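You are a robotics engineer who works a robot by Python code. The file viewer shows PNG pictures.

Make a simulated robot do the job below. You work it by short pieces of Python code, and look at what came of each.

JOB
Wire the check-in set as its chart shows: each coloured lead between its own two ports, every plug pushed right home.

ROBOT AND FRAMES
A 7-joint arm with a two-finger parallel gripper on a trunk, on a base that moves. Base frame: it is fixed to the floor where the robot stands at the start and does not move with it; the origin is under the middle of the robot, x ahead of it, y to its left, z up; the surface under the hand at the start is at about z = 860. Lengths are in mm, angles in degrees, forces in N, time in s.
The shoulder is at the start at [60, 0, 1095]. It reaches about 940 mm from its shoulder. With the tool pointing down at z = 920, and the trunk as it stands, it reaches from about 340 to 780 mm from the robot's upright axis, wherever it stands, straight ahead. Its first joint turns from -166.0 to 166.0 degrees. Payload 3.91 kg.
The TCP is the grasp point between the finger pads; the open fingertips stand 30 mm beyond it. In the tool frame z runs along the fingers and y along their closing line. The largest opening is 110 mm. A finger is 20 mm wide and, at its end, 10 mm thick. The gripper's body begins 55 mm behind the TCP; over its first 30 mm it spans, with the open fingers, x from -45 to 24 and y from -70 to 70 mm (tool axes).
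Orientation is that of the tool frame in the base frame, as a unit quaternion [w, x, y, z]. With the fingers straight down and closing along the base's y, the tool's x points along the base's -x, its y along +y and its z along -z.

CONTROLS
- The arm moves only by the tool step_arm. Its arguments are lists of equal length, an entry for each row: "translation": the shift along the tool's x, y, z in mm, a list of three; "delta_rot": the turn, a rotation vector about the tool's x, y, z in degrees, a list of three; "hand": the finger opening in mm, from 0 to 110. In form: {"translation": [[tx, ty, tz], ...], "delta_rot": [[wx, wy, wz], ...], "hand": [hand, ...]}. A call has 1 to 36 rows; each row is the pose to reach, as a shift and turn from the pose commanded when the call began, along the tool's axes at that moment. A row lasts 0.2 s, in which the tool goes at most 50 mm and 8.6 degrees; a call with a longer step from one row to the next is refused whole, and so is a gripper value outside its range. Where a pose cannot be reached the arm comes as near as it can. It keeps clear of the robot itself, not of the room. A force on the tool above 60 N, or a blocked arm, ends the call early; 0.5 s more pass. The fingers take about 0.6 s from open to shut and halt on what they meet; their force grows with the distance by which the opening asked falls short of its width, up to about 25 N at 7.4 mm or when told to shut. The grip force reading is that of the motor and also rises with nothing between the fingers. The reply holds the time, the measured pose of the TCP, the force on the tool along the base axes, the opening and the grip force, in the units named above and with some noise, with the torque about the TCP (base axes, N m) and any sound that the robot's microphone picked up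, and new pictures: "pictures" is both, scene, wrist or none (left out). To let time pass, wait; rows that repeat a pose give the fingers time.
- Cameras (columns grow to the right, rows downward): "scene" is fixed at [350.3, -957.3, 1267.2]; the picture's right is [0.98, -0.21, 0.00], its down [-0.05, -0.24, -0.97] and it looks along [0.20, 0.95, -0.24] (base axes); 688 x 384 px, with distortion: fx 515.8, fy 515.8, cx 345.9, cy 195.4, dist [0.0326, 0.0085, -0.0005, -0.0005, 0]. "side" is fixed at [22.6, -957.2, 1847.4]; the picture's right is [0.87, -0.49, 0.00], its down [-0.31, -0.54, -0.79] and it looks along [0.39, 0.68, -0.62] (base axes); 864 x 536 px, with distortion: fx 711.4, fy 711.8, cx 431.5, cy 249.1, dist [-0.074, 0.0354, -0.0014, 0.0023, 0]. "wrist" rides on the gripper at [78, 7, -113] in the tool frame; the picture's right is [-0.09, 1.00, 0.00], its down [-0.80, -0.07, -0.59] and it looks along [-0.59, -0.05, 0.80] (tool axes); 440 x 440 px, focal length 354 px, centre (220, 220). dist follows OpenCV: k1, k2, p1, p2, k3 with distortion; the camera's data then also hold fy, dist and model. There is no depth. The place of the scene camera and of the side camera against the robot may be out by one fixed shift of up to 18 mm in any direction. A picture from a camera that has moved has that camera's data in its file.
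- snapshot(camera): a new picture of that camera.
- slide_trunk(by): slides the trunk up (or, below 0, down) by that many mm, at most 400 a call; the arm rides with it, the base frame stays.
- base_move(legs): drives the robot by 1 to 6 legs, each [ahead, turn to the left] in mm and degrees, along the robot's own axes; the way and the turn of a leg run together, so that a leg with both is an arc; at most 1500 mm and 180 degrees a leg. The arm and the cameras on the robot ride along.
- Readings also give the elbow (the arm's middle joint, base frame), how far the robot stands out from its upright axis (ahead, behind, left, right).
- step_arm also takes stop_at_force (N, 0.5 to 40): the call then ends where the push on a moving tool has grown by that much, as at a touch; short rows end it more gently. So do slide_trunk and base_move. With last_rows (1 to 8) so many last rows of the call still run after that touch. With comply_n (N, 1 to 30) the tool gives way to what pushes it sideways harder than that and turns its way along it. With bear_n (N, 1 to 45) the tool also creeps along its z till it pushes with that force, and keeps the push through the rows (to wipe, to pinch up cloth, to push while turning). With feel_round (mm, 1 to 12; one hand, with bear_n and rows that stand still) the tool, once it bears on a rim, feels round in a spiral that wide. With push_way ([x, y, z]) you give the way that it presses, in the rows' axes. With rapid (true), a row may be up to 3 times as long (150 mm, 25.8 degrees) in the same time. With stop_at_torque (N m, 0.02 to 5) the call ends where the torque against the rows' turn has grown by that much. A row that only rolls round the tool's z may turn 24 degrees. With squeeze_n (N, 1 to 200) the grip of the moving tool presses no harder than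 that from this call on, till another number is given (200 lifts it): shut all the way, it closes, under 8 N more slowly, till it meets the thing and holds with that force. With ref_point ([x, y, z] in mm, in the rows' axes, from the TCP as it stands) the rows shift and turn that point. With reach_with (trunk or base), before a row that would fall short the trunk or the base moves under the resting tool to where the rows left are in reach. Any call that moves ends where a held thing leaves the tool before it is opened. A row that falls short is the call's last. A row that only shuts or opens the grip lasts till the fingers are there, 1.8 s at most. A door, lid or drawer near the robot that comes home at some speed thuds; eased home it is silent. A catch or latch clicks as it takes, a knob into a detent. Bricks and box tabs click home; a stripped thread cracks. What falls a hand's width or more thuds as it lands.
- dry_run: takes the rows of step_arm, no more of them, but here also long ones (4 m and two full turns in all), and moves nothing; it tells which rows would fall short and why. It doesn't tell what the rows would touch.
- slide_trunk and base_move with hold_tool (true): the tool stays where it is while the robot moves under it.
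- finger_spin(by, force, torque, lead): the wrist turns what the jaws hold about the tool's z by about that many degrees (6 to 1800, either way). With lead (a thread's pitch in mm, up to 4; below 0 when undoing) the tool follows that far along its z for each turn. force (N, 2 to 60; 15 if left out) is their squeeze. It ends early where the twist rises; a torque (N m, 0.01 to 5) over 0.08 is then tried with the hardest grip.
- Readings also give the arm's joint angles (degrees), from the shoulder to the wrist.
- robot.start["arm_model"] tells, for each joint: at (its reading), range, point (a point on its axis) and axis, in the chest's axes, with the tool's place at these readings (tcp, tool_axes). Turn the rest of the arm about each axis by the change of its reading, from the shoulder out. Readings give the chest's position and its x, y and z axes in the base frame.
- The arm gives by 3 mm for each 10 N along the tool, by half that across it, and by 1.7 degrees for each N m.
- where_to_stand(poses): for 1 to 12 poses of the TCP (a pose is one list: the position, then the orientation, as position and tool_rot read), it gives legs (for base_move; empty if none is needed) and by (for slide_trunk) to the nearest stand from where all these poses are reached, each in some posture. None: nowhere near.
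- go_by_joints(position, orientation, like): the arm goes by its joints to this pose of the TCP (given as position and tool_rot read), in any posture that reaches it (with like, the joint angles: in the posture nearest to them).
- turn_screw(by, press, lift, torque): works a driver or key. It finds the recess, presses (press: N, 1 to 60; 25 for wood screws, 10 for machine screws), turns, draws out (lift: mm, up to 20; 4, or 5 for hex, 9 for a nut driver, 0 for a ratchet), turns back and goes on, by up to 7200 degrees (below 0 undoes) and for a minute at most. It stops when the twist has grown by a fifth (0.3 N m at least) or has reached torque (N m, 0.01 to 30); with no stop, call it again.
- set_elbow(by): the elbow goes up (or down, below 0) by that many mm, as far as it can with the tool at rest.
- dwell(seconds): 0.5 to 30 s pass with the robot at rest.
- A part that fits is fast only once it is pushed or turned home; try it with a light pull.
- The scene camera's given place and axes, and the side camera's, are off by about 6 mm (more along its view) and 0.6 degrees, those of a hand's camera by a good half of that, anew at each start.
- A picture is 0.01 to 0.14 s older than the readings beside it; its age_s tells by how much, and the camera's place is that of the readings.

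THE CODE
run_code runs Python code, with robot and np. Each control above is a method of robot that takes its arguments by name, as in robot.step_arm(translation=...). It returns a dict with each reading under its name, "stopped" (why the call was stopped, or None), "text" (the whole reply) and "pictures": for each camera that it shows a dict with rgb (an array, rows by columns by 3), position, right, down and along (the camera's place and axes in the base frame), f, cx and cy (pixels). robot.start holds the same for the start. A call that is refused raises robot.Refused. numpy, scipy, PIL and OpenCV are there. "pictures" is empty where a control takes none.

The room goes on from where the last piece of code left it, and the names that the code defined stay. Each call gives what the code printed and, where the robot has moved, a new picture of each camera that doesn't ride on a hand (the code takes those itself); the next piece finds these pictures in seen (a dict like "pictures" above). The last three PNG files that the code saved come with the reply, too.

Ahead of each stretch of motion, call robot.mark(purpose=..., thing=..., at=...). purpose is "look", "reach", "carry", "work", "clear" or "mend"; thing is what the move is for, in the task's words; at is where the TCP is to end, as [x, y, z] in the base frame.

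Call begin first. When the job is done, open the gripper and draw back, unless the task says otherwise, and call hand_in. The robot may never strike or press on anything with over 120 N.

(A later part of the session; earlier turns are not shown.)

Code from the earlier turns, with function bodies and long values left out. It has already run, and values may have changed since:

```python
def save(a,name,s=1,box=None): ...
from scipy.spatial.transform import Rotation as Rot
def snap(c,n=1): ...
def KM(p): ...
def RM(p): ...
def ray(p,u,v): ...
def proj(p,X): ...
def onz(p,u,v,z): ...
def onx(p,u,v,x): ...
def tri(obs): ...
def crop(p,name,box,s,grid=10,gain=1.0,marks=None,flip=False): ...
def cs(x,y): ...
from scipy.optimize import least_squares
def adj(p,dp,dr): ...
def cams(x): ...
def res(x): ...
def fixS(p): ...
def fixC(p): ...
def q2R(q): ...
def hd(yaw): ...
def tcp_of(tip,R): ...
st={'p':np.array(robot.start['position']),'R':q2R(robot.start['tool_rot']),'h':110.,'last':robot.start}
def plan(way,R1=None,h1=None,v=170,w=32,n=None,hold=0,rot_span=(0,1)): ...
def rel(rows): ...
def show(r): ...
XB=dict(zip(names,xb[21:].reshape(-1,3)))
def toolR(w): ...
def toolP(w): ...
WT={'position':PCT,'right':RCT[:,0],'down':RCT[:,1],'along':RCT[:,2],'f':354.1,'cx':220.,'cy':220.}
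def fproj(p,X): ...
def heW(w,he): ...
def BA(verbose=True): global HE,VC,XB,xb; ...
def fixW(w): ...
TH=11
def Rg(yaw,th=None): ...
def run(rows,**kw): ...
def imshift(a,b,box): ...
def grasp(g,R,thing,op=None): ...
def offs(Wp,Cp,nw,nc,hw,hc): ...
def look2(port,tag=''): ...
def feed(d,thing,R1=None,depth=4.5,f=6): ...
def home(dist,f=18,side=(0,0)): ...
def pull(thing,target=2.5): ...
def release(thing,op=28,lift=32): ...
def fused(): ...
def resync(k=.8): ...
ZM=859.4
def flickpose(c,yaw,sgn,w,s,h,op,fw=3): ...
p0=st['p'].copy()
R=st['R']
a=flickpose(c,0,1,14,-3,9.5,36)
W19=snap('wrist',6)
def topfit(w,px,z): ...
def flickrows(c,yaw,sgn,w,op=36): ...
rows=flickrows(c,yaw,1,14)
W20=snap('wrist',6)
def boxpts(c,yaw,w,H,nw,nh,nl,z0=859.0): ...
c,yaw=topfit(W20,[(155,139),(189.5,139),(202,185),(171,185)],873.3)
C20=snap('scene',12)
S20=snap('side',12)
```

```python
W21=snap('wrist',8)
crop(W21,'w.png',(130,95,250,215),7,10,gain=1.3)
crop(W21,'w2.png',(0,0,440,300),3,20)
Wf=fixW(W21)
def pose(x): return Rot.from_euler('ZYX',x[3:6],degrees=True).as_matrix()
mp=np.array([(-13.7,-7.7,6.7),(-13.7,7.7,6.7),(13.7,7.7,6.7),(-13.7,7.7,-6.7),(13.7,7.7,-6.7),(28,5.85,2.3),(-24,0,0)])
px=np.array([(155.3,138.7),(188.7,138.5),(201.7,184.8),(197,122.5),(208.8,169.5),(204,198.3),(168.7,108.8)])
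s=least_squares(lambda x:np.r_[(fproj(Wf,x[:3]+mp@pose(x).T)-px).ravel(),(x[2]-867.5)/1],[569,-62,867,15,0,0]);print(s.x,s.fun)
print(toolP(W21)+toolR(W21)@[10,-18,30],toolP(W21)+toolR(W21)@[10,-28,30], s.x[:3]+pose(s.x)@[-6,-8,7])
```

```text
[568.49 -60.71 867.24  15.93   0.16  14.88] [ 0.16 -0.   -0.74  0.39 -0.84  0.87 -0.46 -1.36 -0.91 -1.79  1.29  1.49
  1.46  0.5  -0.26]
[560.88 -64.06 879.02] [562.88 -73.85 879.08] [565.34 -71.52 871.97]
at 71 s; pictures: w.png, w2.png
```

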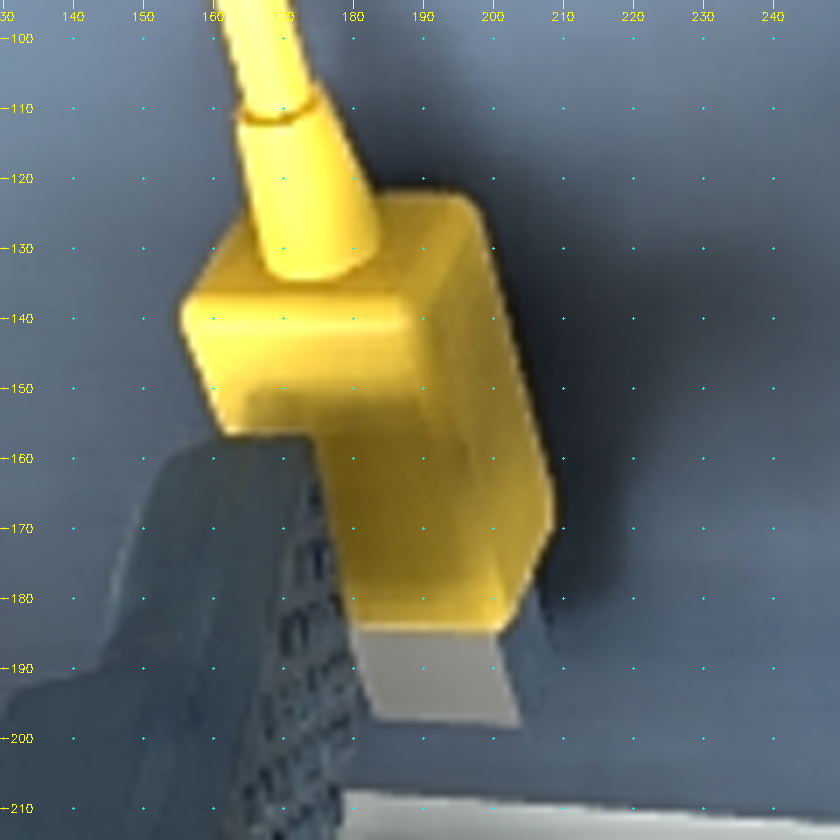

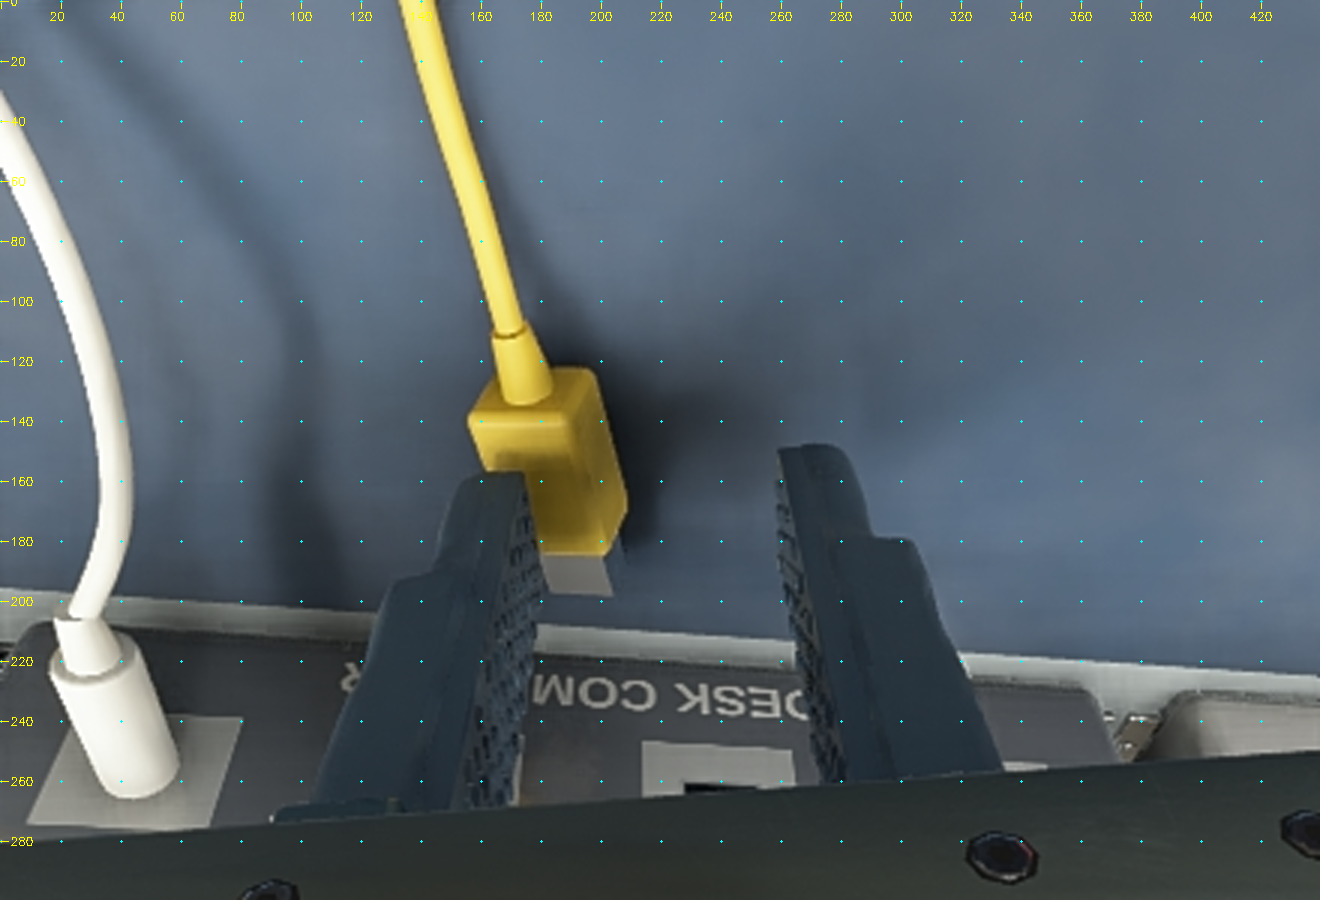

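```python
Rn=Rg(16);g=tcp_of((568.3,-60.8,863.0),Rn)
robot.mark(purpose='reach',thing='yellow lead, plug for the computer',at=g.round(1).tolist())
r=run(plan([g+[0,1,15],g+[0,0,8]],Rn,32,v=45))
W22=snap('wrist',8);crop(W22,'w.png',(160,110,280,230),7,10,gain=1.3)
C20=snap('scene',12);S20=snap('side',12)
crop(C20,'c.png',(340,255,420,320),12,10,gain=1.4);crop(S20,'s.png',(430,290,520,360),12,10)
```

```text
time: 72.3 | position: [562.9, -64.8, 899.7] | ft_force: [0.0, 0.2, -0.1] | torque: [-0.03, 0.01, 0.0] | grip_width: 32.8 | grip_force: 0.0 | joint angles: [7.1, 36.4, -2.6, 111.8, 16.3, 22.9, -39.8]
  tcp [562.04 -63.83 900.42] vs last row [-0.75 -1.45 -0.03] [0.11 0.19 0.3 ]
at 72 s; pictures: scene, side, w.png, c.png, s.png
```

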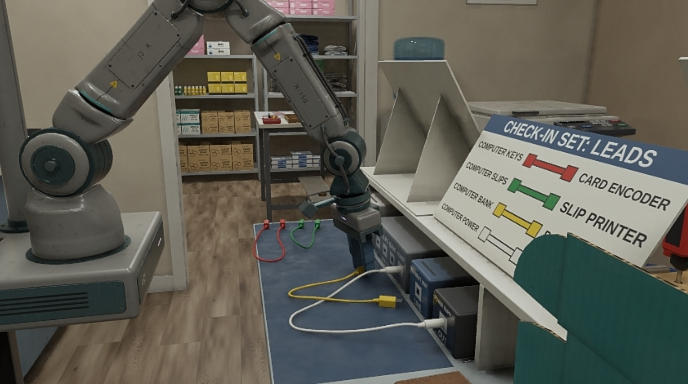

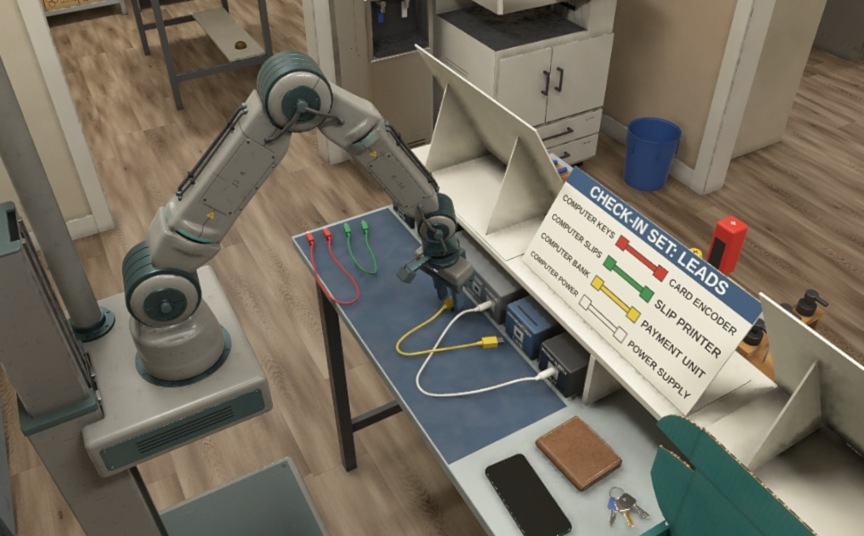

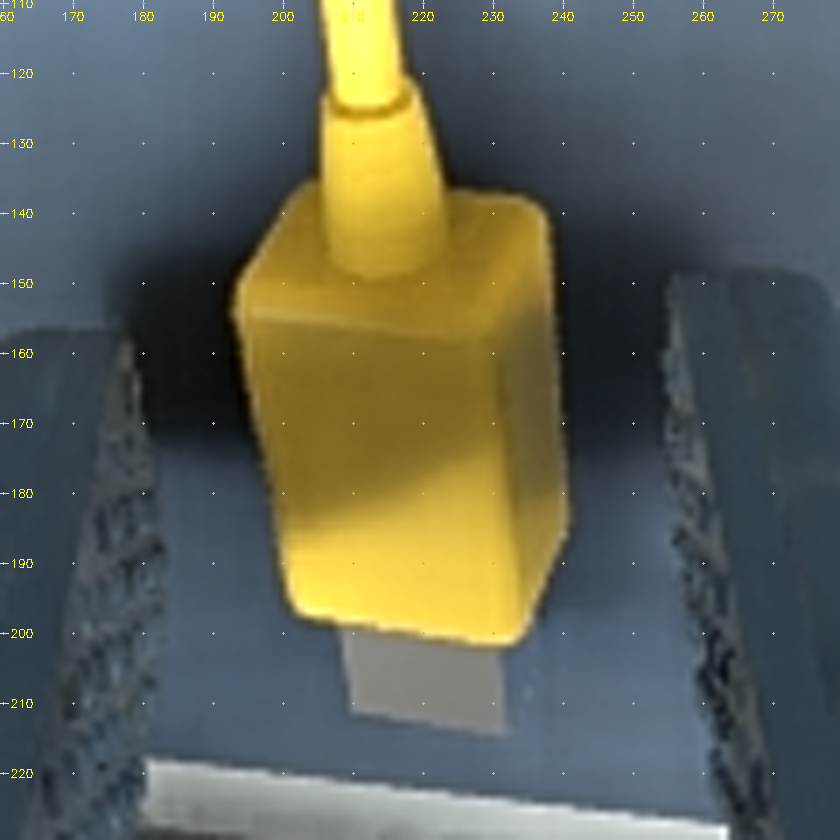

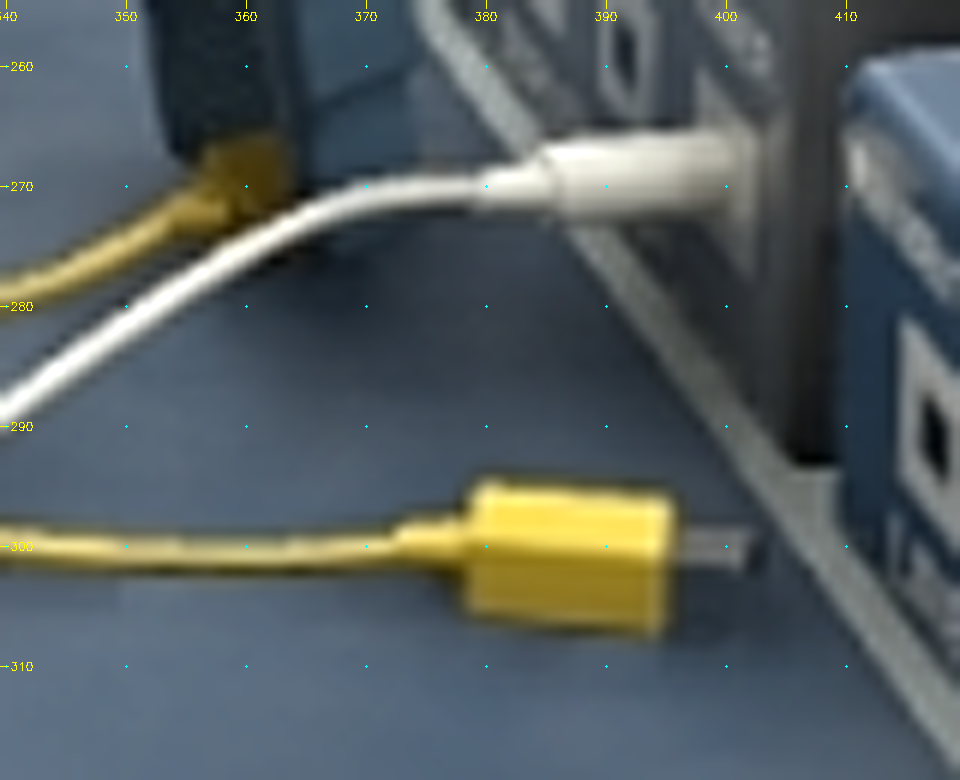

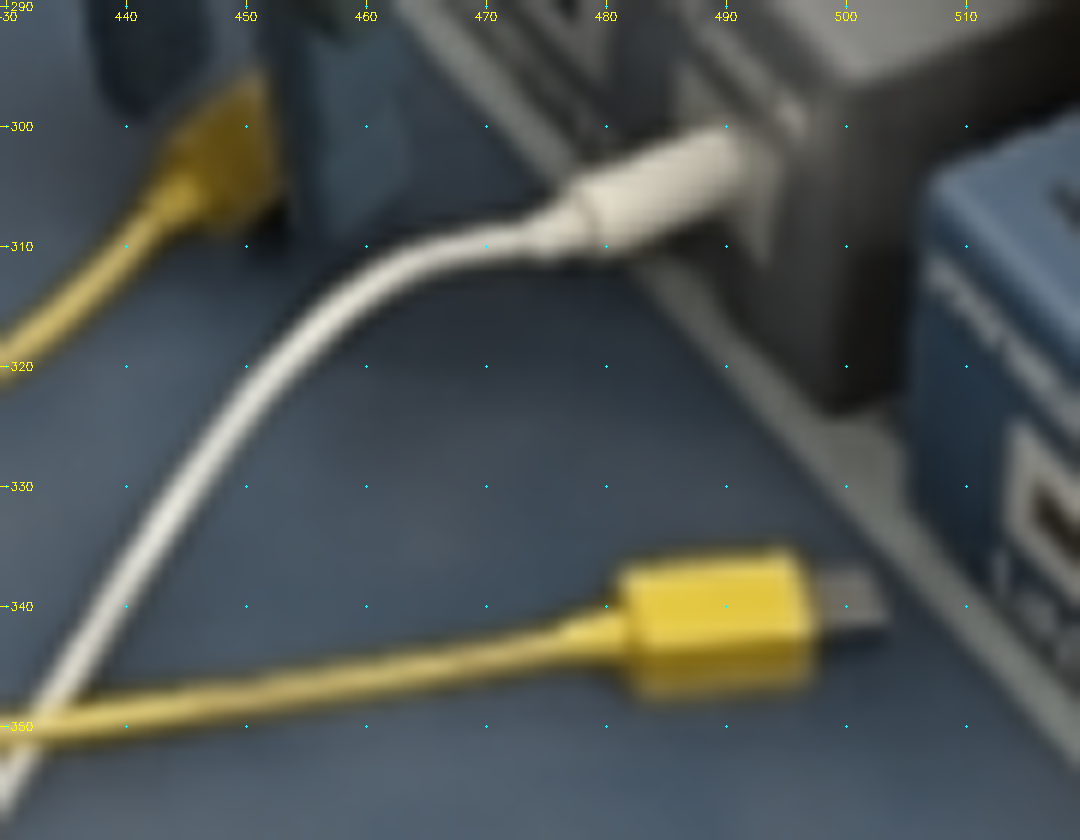

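```python
def MP(w,H,nw,nt,nl):
    a,b,c=13.7,w/2-.3,H/2-.3
    return dict(TRR=(-a,-b,c),TRL=(-a,b,c),TFL=(a,b,c),TFR=(a,-b,c),BRR=(-a,-b,-c),BRL=(-a,b,-c),BFL=(a,b,-c),BFR=(a,-b,-c),NL=(14+nl,nw/2,nt),NR=(14+nl,-nw/2,nt),T=(-24,0,0))
YM=MP(16,14,11.7,2.3,14)
def fitplug(cam,M,pp,x0,prior=None):
    mp=np.array([M[k] for k in pp],float);px=np.array(list(pp.values()),float)
    s=least_squares(lambda x:np.r_[(fproj(cam,x[:3]+mp@pose(x).T)-px).ravel(),prior(x) if prior else 0],x0);print('fit',s.x,'res',s.fun.round(1));return s.x
resync(.8)
x=fitplug(fixW(W22),YM,dict(TRR=(193,153),TRL=(230.5,156.5),TFL=(234,202),TFR=(201,197.5),BRL=(238,138),BFL=(241,186),NR=(209.7,211.3),NL=(232,214.5),T=(212.5,122.5)),[569,-62,867,15,0,15],lambda x:(x[2]-867.7)/1)
c=x[:3]+fused()-toolP(W22);roll=x[5]-2
Rp=Rot.from_euler('ZYX',[x[3],0,roll],degrees=True).as_matrix();Rn=Rp@Rg(0)
g=c+Rp@[0,0,-1.5]-30*Rn[:,2]
low=lambda g,op:min((g+Rn@[10,s*(op/2+10),30])[2] for s in(-1,1))
print(roll,low(g,23),low(g,15))
assert 10<roll<20
g2=g-Rn[:,2]*max(0,860.4-low(g,15));g1=g-Rn[:,2]*max(0,860.6-low(g,24));print(g,g1,g2)
robot.mark(purpose='reach',thing='yellow lead, plug for the computer',at=g2.round(1).tolist())
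r=run(plan([g1],Rn,24,n=4)+[((g1+g2)/2,Rn,20),(g2,Rn,17),(g2,Rn,0),(g2,Rn,0)])
W23=snap('wrist',8);crop(W23,'w.png',(170,115,270,245),8,10,gain=1.3)
```

```text
fit [567.45 -61.97 868.27  15.68   1.62  18.34] res [ 1.  -1.  -1.3  0.  -1.5  0.8  0.5  0.3 -0.5 -0.8 -1.3 -2.4  1.1  0.5
  0.6  1.1  1.4  1.3  0.6]
16.337893891085915 858.5966381492674 859.7218438970883
[563.85 -71.42 894.74] [563.61 -72.1  896.75] [563.77 -71.63 895.37]
time: 74.4 | position: [564.2, -70.5, 895.3] | ft_force: [1.3, -0.4, 1.6] | mean force: [0.6, -0.95, 1.69] | torque: [0.0, -0.04, 0.01] | grip_width: 16.0 | grip_force: 25.7 | joint angles: [22.5, 40.8, 9.0, 105.9, 24.1, 34.8, -50.0]
  tcp [562.78 -69.78 895.85] vs last row [-0.99  1.85  0.47] [-0.19 -0.14  0.07]
at 75 s; pictures: scene, side, w.png
```

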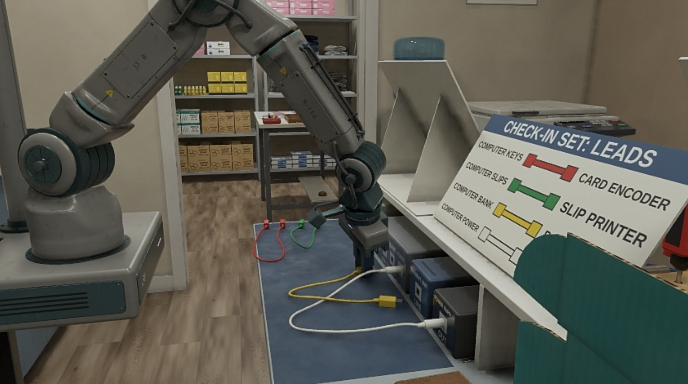

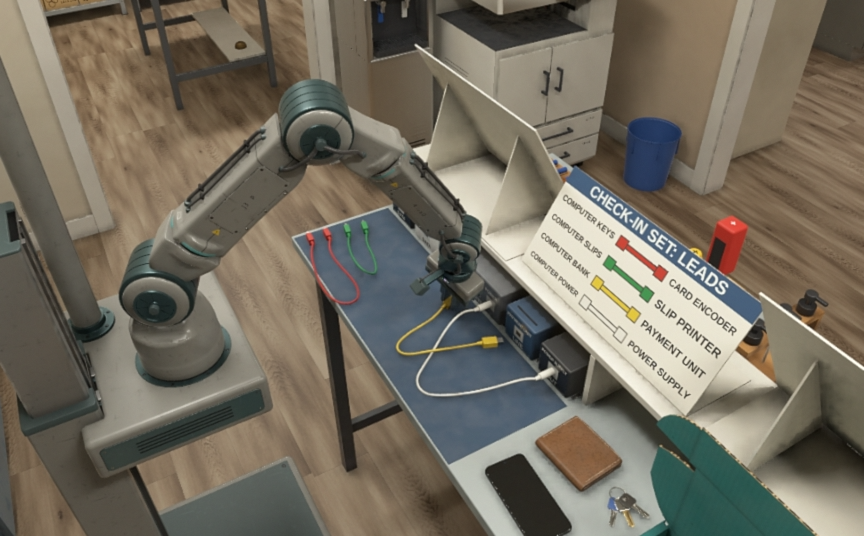

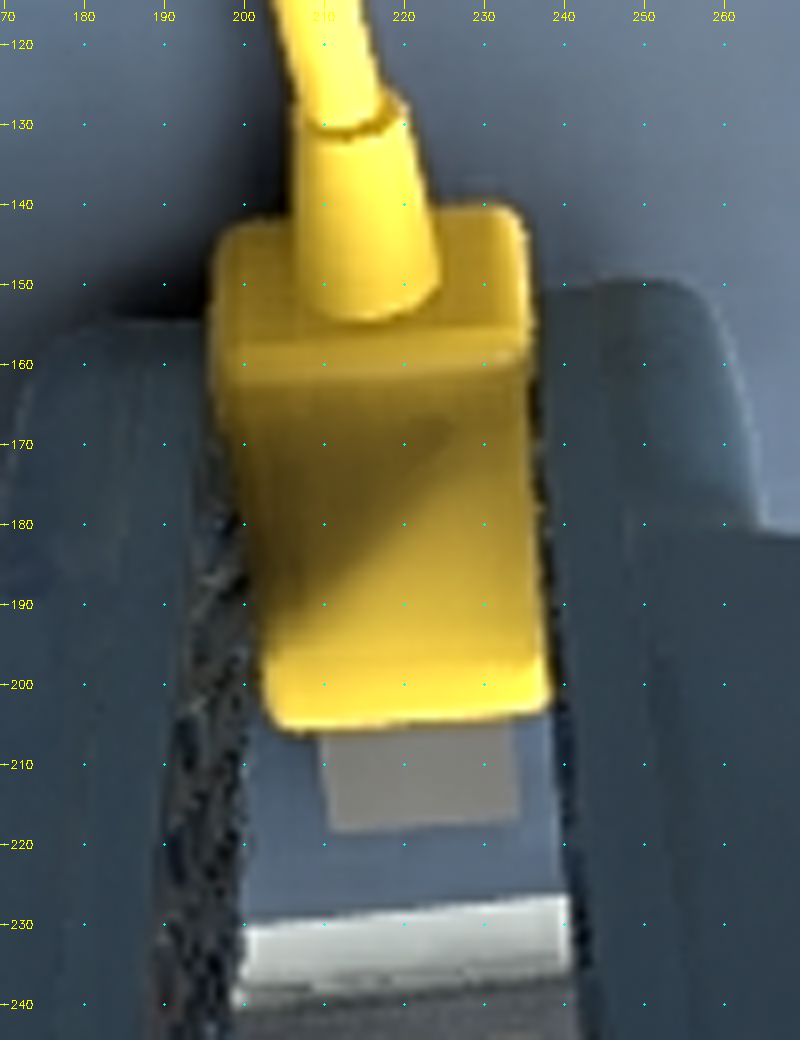

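```python
def GCAM():
    """wrist camera in a level 'grip' frame: origin TCP, axes forward/left/up for the standard pitch"""
    w=fixW(WT);R=Rg(0);q=dict(w)
    for k in('position','right','down','along'): q[k]=R@w[k]
    return q
print('old grasp:');fitplug(GCAM(),MP(14,16,4.6,5.85,14),dict(TRR=(198.7,166.3),TRL=(233,164),TFL=(235,211.3),TFR=(205,213.3),BRL=(231.3,140.8),BRR=(199,143.8),NR=(217.8,228.6),NL=(227.2,228),T=(212.8,130)),[6,0,-25,0,0,0],lambda x:[x[4]/3])
x=fitplug(GCAM(),YM,dict(TRR=(196,161.3),TRL=(236,158.2),TFL=(238.3,203.6),TFR=(203.2,206.2),BRL=(234.8,139.6),BRR=(196.8,142.4),NR=(210.7,218.6),NL=(234.5,217),T=(213.6,128.2)),[6,0,-25,0,0,0],lambda x:[(x[4]-1)/3])
nose=x[:3]+pose(x)@[28,0,0];print(nose)
R=Rg(0);port=np.array([618,-78.1,893.7]);g=port-[10,0,0]-nose
robot.mark(purpose='carry',thing='yellow lead, plug to COMPUTER BANK',at=g.round(1).tolist())
r=run(plan([st['p']+[1,-2,15],g],R,0,v=60,w=25,hold=1,rot_span=(.1,.95)));resync(.7)
def preport(port,x,M):
    w=snap('wrist',10);c=snap('scene',12);Rl=toolR(w)@Rg(0).T
    mk=[port]+[toolP(w)+Rl@(x[:3]+pose(x)@np.array(m,float)) for m in[(M['NL'][0],0,0),M['NL'],M['NR'],M['T']]]
    crop(w,'w.png',(175,120,265,260),9,10,gain=1.4,marks=proj(fixW(w),mk))
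    u,v=proj(fixC(c),mk[0])[0].astype(int)
    crop(c,'c.png',(u-42,v-15,u+10,v+15),22,10,gain=1.8,marks=proj(fixC(c),mk));print('port',mk[0],'nose',mk[1],'tail',mk[-1]);return w,c
W24,C24=preport(port,x,YM)
```

```text
old grasp:
fit [  4.16  -0.22 -24.07  -1.     1.32   0.01] res [ 0.  -0.1 -0.4 -0.2  0.2 -0.4  0.6 -0.4 -0.5 -0.5  0.2 -1.2 -0.2  0.7
 -0.2  0.7  0.3  1.5  0.4]
fit [  4.87   0.02 -27.62  -0.83   2.8    0.18] res [ 1.1  0.2 -0.9  0.5 -0.9  0.8  1.1  0.4 -1.4 -1.4  0.9 -1.5  0.3  0.2
 -0.3  0.3  0.1  0.6  0.6]
[ 32.83  -0.38 -28.99]
time: 76.5 | position: [575.9, -77.3, 921.1] | ft_force: [0.3, -0.5, -1.0] | torque: [0.03, 0.01, -0.02] | grip_width: 15.9 | grip_force: 24.9 | joint angles: [1.8, 35.2, -9.4, 109.8, 17.3, 25.2, -23.7]
  tcp [573.92 -75.83 921.61] vs last row [-1.25  1.89 -1.08] [ 0.1  -0.19 -0.17]
port [618.  -78.1 893.7] nose [606.84 -76.26 892.72] tail [554.91 -75.36 895.1 ]
at 77 s; pictures: scene, side, w.png, c.png
```

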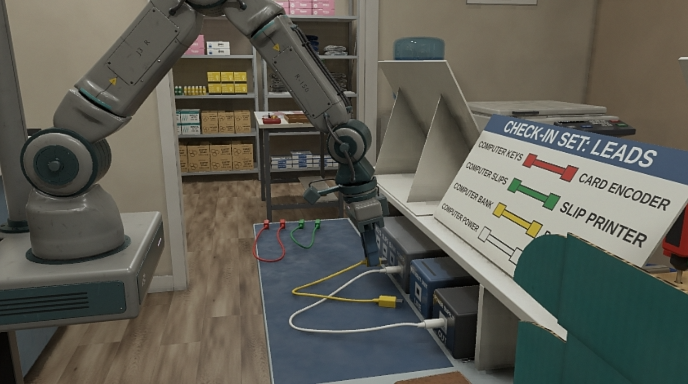

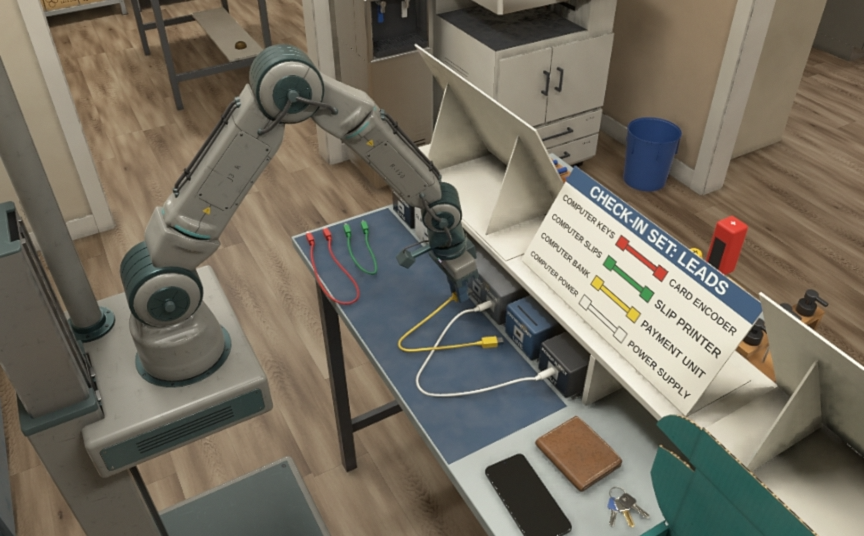

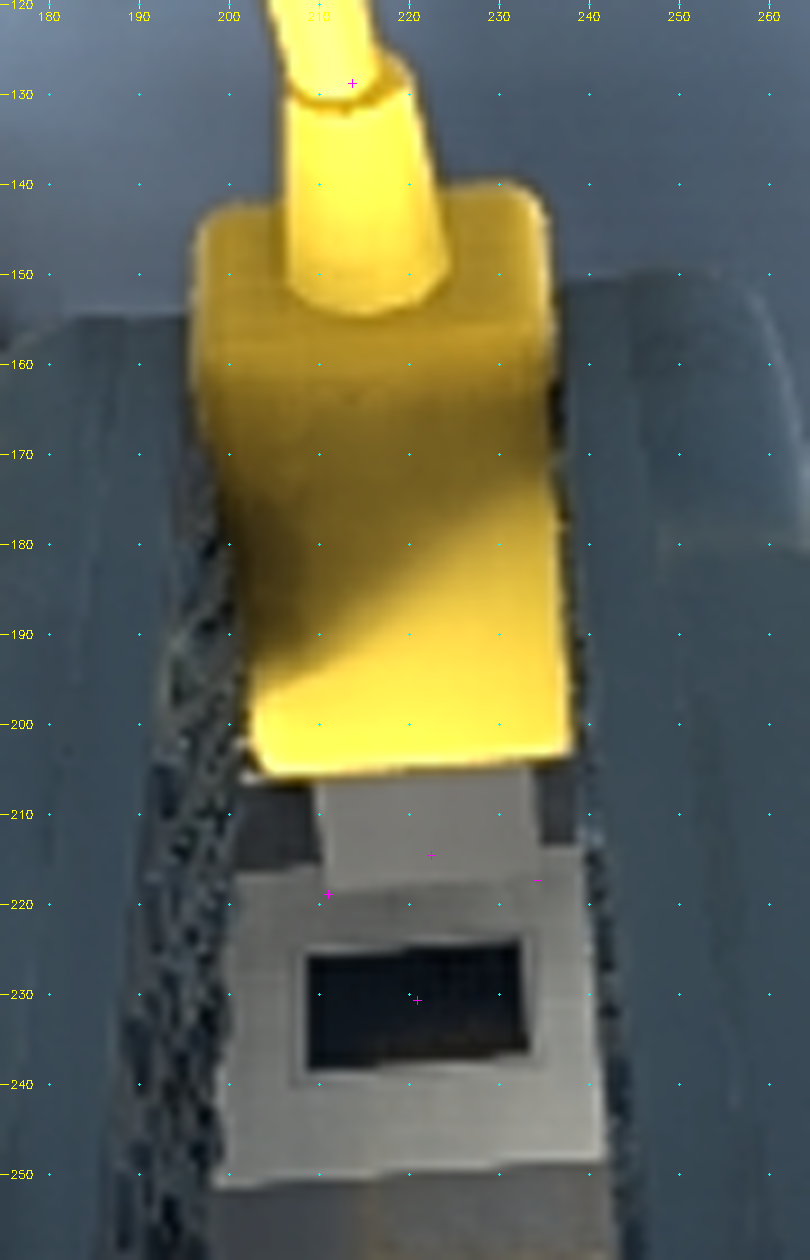

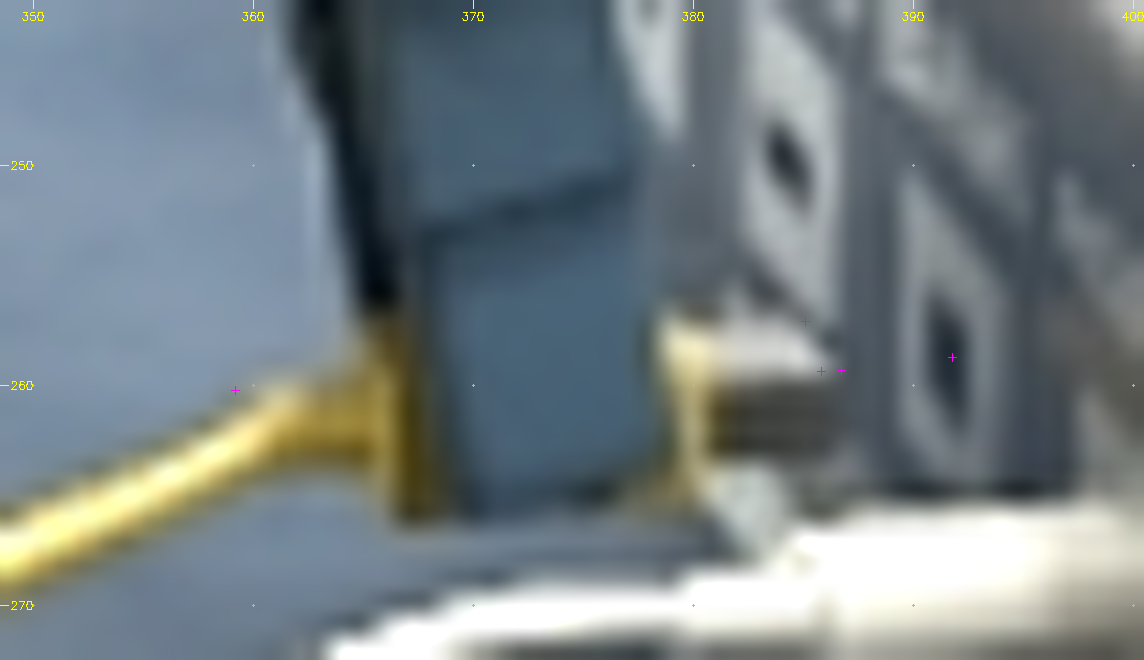

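```python
d=offs(W24,C24,(222.5,214.4),(386.3,260.1),(220.8,231.05),(391.6,258.8))
assert abs(d[1])<3 and abs(d[2])<3.5
r,dep=feed(d,'yellow lead, plug into COMPUTER BANK',depth=7,f=6)
if dep>2.6: r,dep=home(19.5-dep)
W25,C25=look2(XB['BANK'])
crop(W25,'w1.png',(195,195,245,245),14,10,gain=2.5)
```

```text
nose [608.14 -76.3  891.34] [0.2, 0.2] port [618.12 -78.14 893.85] [0.2, 0.2] d [ 9.98 -1.84  2.52] nose in tool [-27.7   -0.42  36.34]
time: 79.2 | position: [591.2, -78.7, 924.4] | ft_force: [-3.6, 1.4, -0.1] | torque: [0.04, 0.12, 0.06] | grip_width: 15.9 | grip_force: 25.1 | joint angles: [1.5, 36.7, -9.9, 106.0, 16.8, 27.8, -22.9]
  tcp [591.62 -78.21 924.2 ] vs last row [ 0.11  0.43 -0.08] [0.05 0.14 0.04]
depth 7.7 moved [17.71 -2.38  2.59]
time: 81.4 | position: [598.3, -78.1, 923.8] | ft_force: [-15.8, 2.7, 1.6] | torque: [0.12, 0.36, 0.05] | grip_width: 15.9 | grip_force: 25.7 | joint angles: [1.5, 37.9, -10.0, 103.7, 16.5, 29.8, -22.5] | heard: snap
  tcp [596.62 -78.17 923.44] vs last row [-6.66  0.47 -0.84] [0.34 0.74 0.13]
depth 12.7
at 81 s; pictures: scene, side, w.png, c.png, w1.png
```

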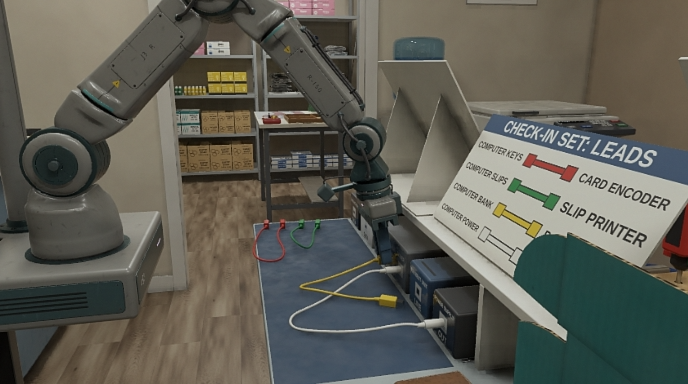

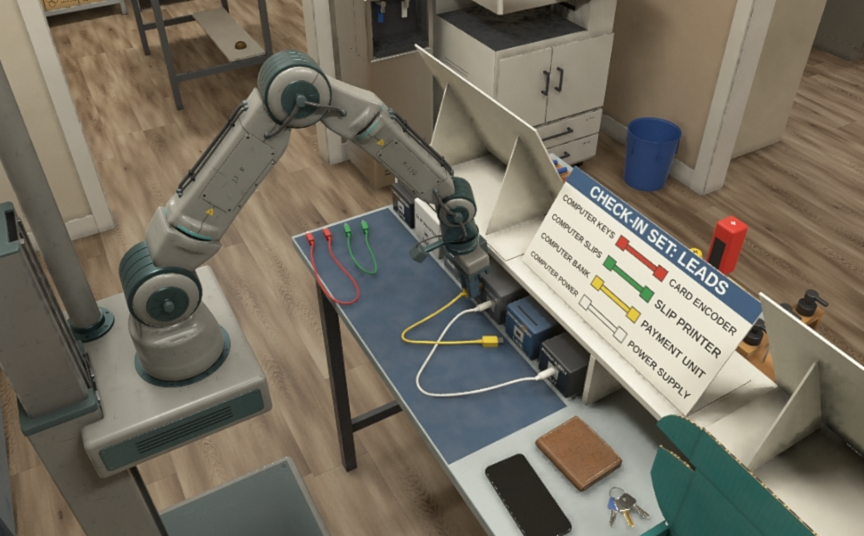

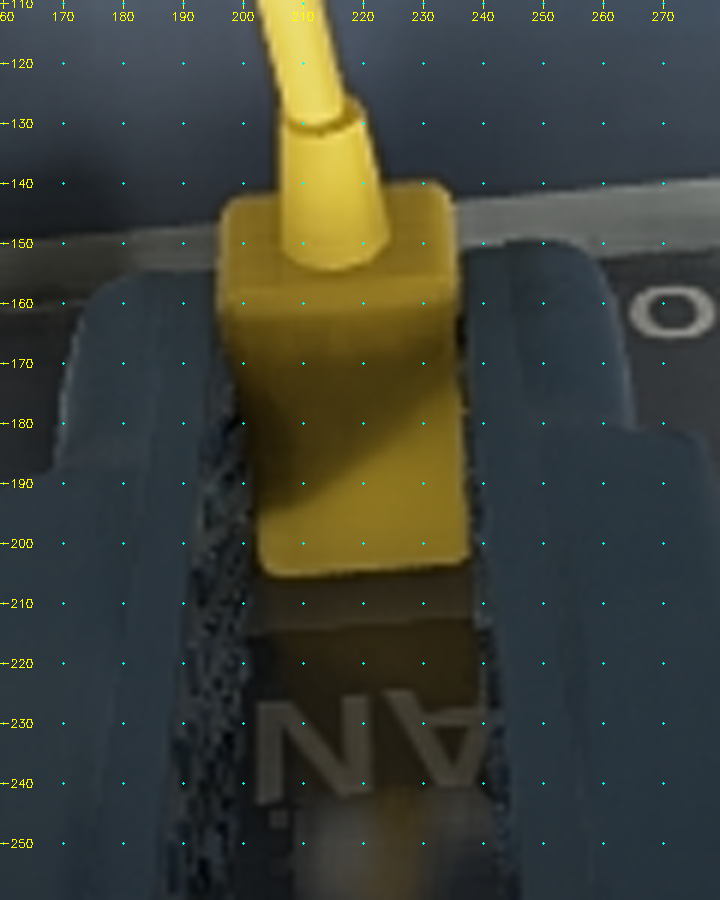

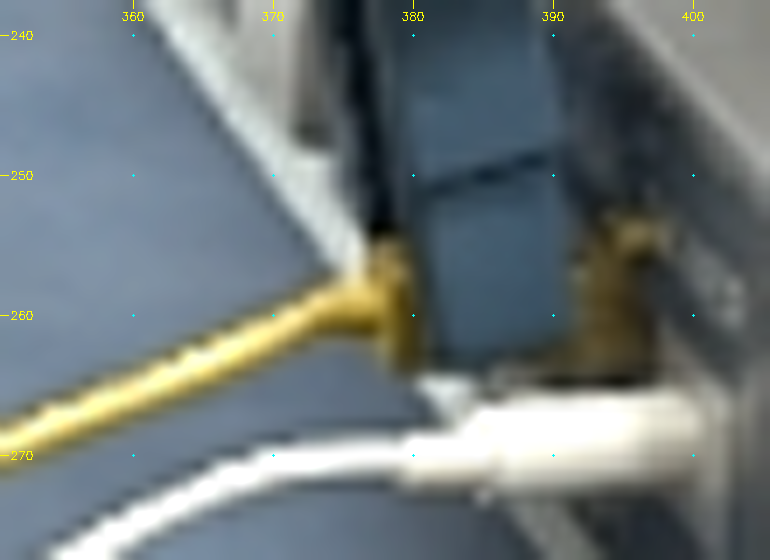

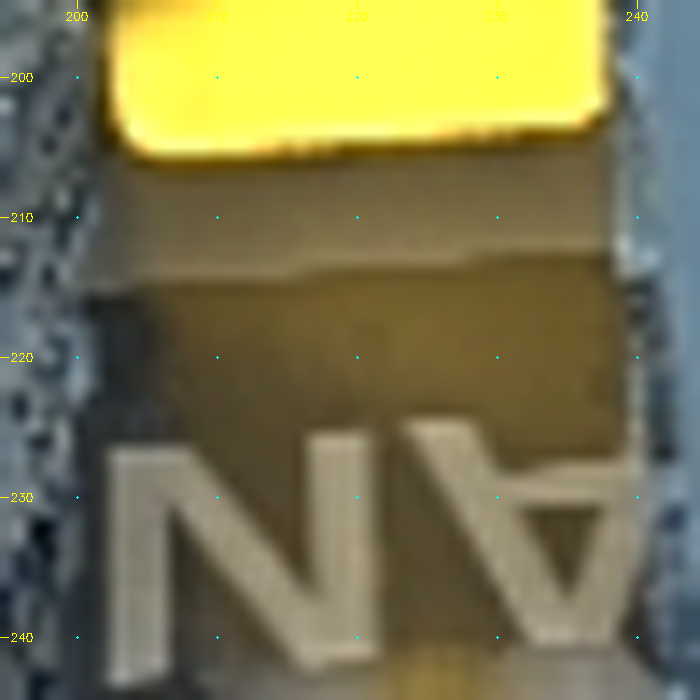

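```python
r,sh=pull('yellow lead, light pull on the plug in BANK')
C26=snap('scene',12);S26=snap('side',12)
crop(C26,'c.png',(360,280,420,320),16,10,gain=1.4);crop(S26,'s.png',(465,320,525,360),16,10)
```

```text
time: 82.2 | position: [597.9, -78.1, 923.4] | ft_force: [1.9, 2.4, -3.3] | mean force: [1.66, 2.94, -3.53] | torque: [0.08, 0.04, 0.09] | grip_width: 15.9 | grip_force: 24.9 | joint angles: [1.9, 37.2, -9.6, 104.9, 16.7, 28.2, -23.0]
  tcp [596.94 -79.02 925.27] vs last row [ 2.58 -0.38  1.  ] [0.28 0.03 0.22]
panel shift px [-0.11  0.17]
at 82 s; pictures: scene, side, c.png, s.png
```

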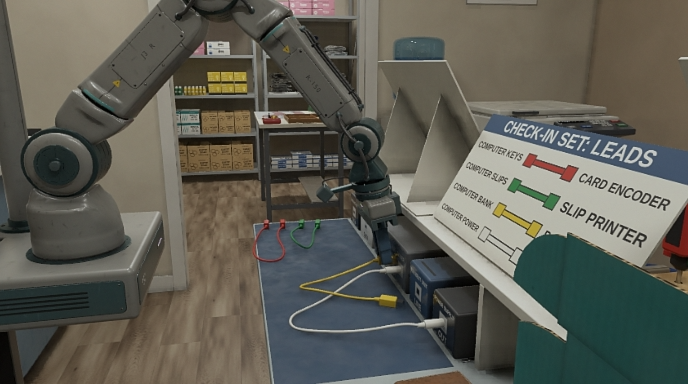

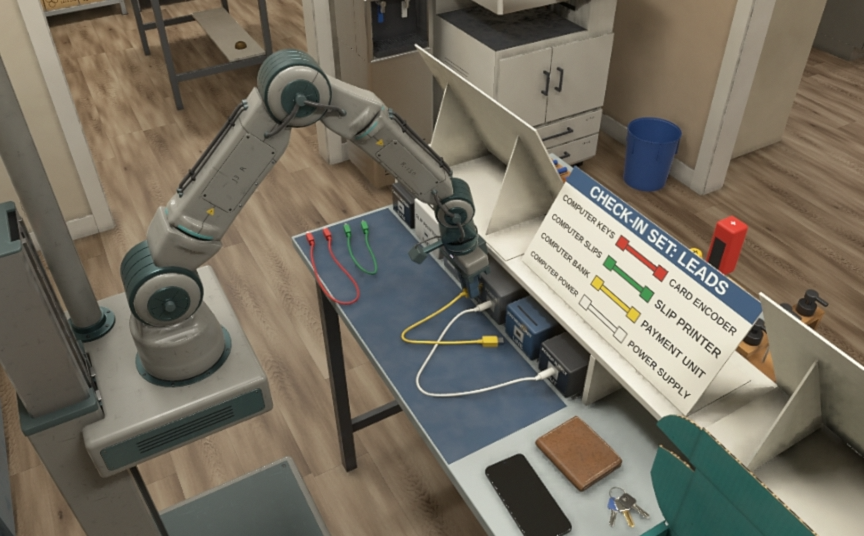

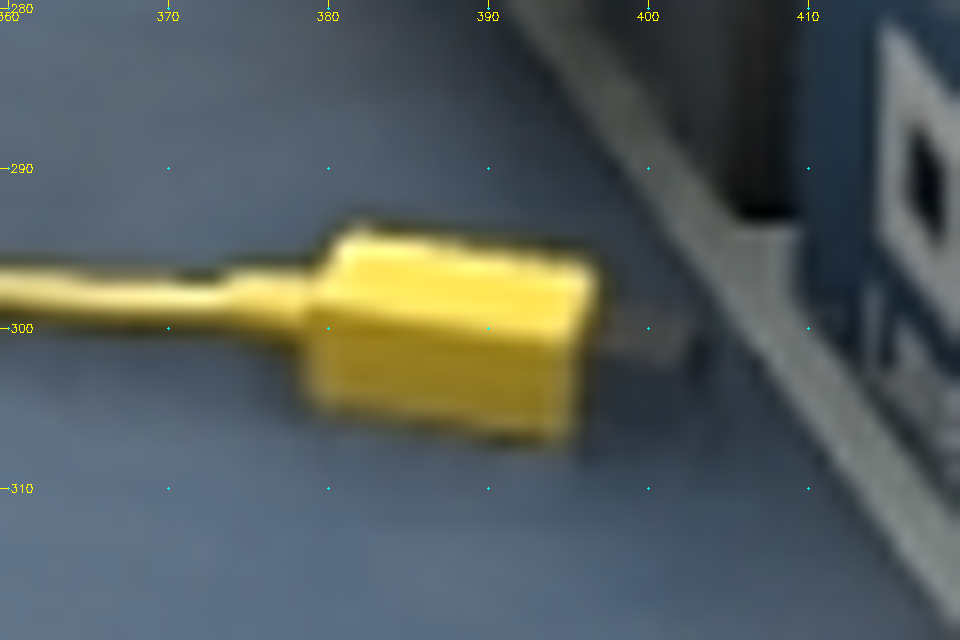

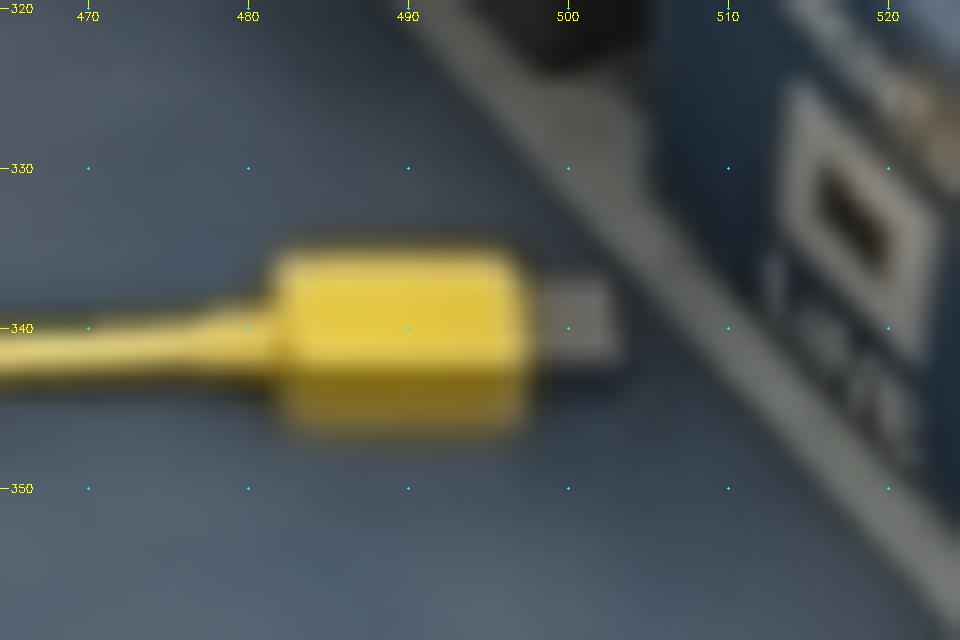

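```python
c,e=tri([(fixS(S26),489.5,338.8),(fixC(C26),387.8,297.6)]);dd=onz(fixS(S26),497.5,342.3,c[2])-onz(fixS(S26),482.5,342.5,c[2]);yaw=np.degrees(np.arctan2(dd[1],dd[0]));print(c,e,yaw)
up=release('yellow lead, plug in BANK',31)
W27=snap('wrist',6);crop(W27,'w1.png',(0,60,440,280),3,20,marks=proj(fixW(W27),[XB[k] for k in('KEYS','SLIPS')]))
Rn=Rg(yaw);g=tcp_of((c[0],c[1],863.0),Rn)
robot.mark(purpose='reach',thing='yellow lead, plug for the payment unit',at=g.round(1).tolist())
pre=g-22*Rn[:,2]
r=run(plan([up+[-20,-50,2],pre+[-1,10,16],pre],Rn,32,v=150,w=45,rot_span=(.05,.95)));resync()
W28=snap('wrist',6);crop(W28,'w.png',(160,90,280,220),7,10,gain=1.2,marks=proj(fixW(W28),boxpts(c,yaw,16,14,11.7,5,14)))
```

```text
[ 577.13 -191.05  870.54] [0.0, 0.0] -29.15186227589183
time: 83.6 | position: [589.7, -78.4, 956.4] | ft_force: [0.2, -0.4, 0.1] | torque: [0.02, -0.03, 0.0] | grip_width: 31.0 | grip_force: 0.2 | joint angles: [0.2, 33.2, -11.3, 105.8, 15.1, 31.3, -21.4]
  tcp [589.12 -78.4  956.33] vs last row [-0.05  0.27  0.66] [-0.19 -0.03  0.05]
time: 85.3 | position: [571.1, -185.0, 914.0] | ft_force: [-0.2, -0.2, 0.1] | torque: [0.0, -0.02, -0.04] | grip_width: 31.0 | grip_force: 0.0 | joint angles: [4.2, 39.5, -19.9, 104.9, 23.0, 28.3, -9.2]
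  tcp [ 569.79 -185.99  914.48] vs last row [1.33 0.23 0.44] [ 0.03 -0.01  0.17]
at 85 s; pictures: scene, side, w1.png, w.png
```

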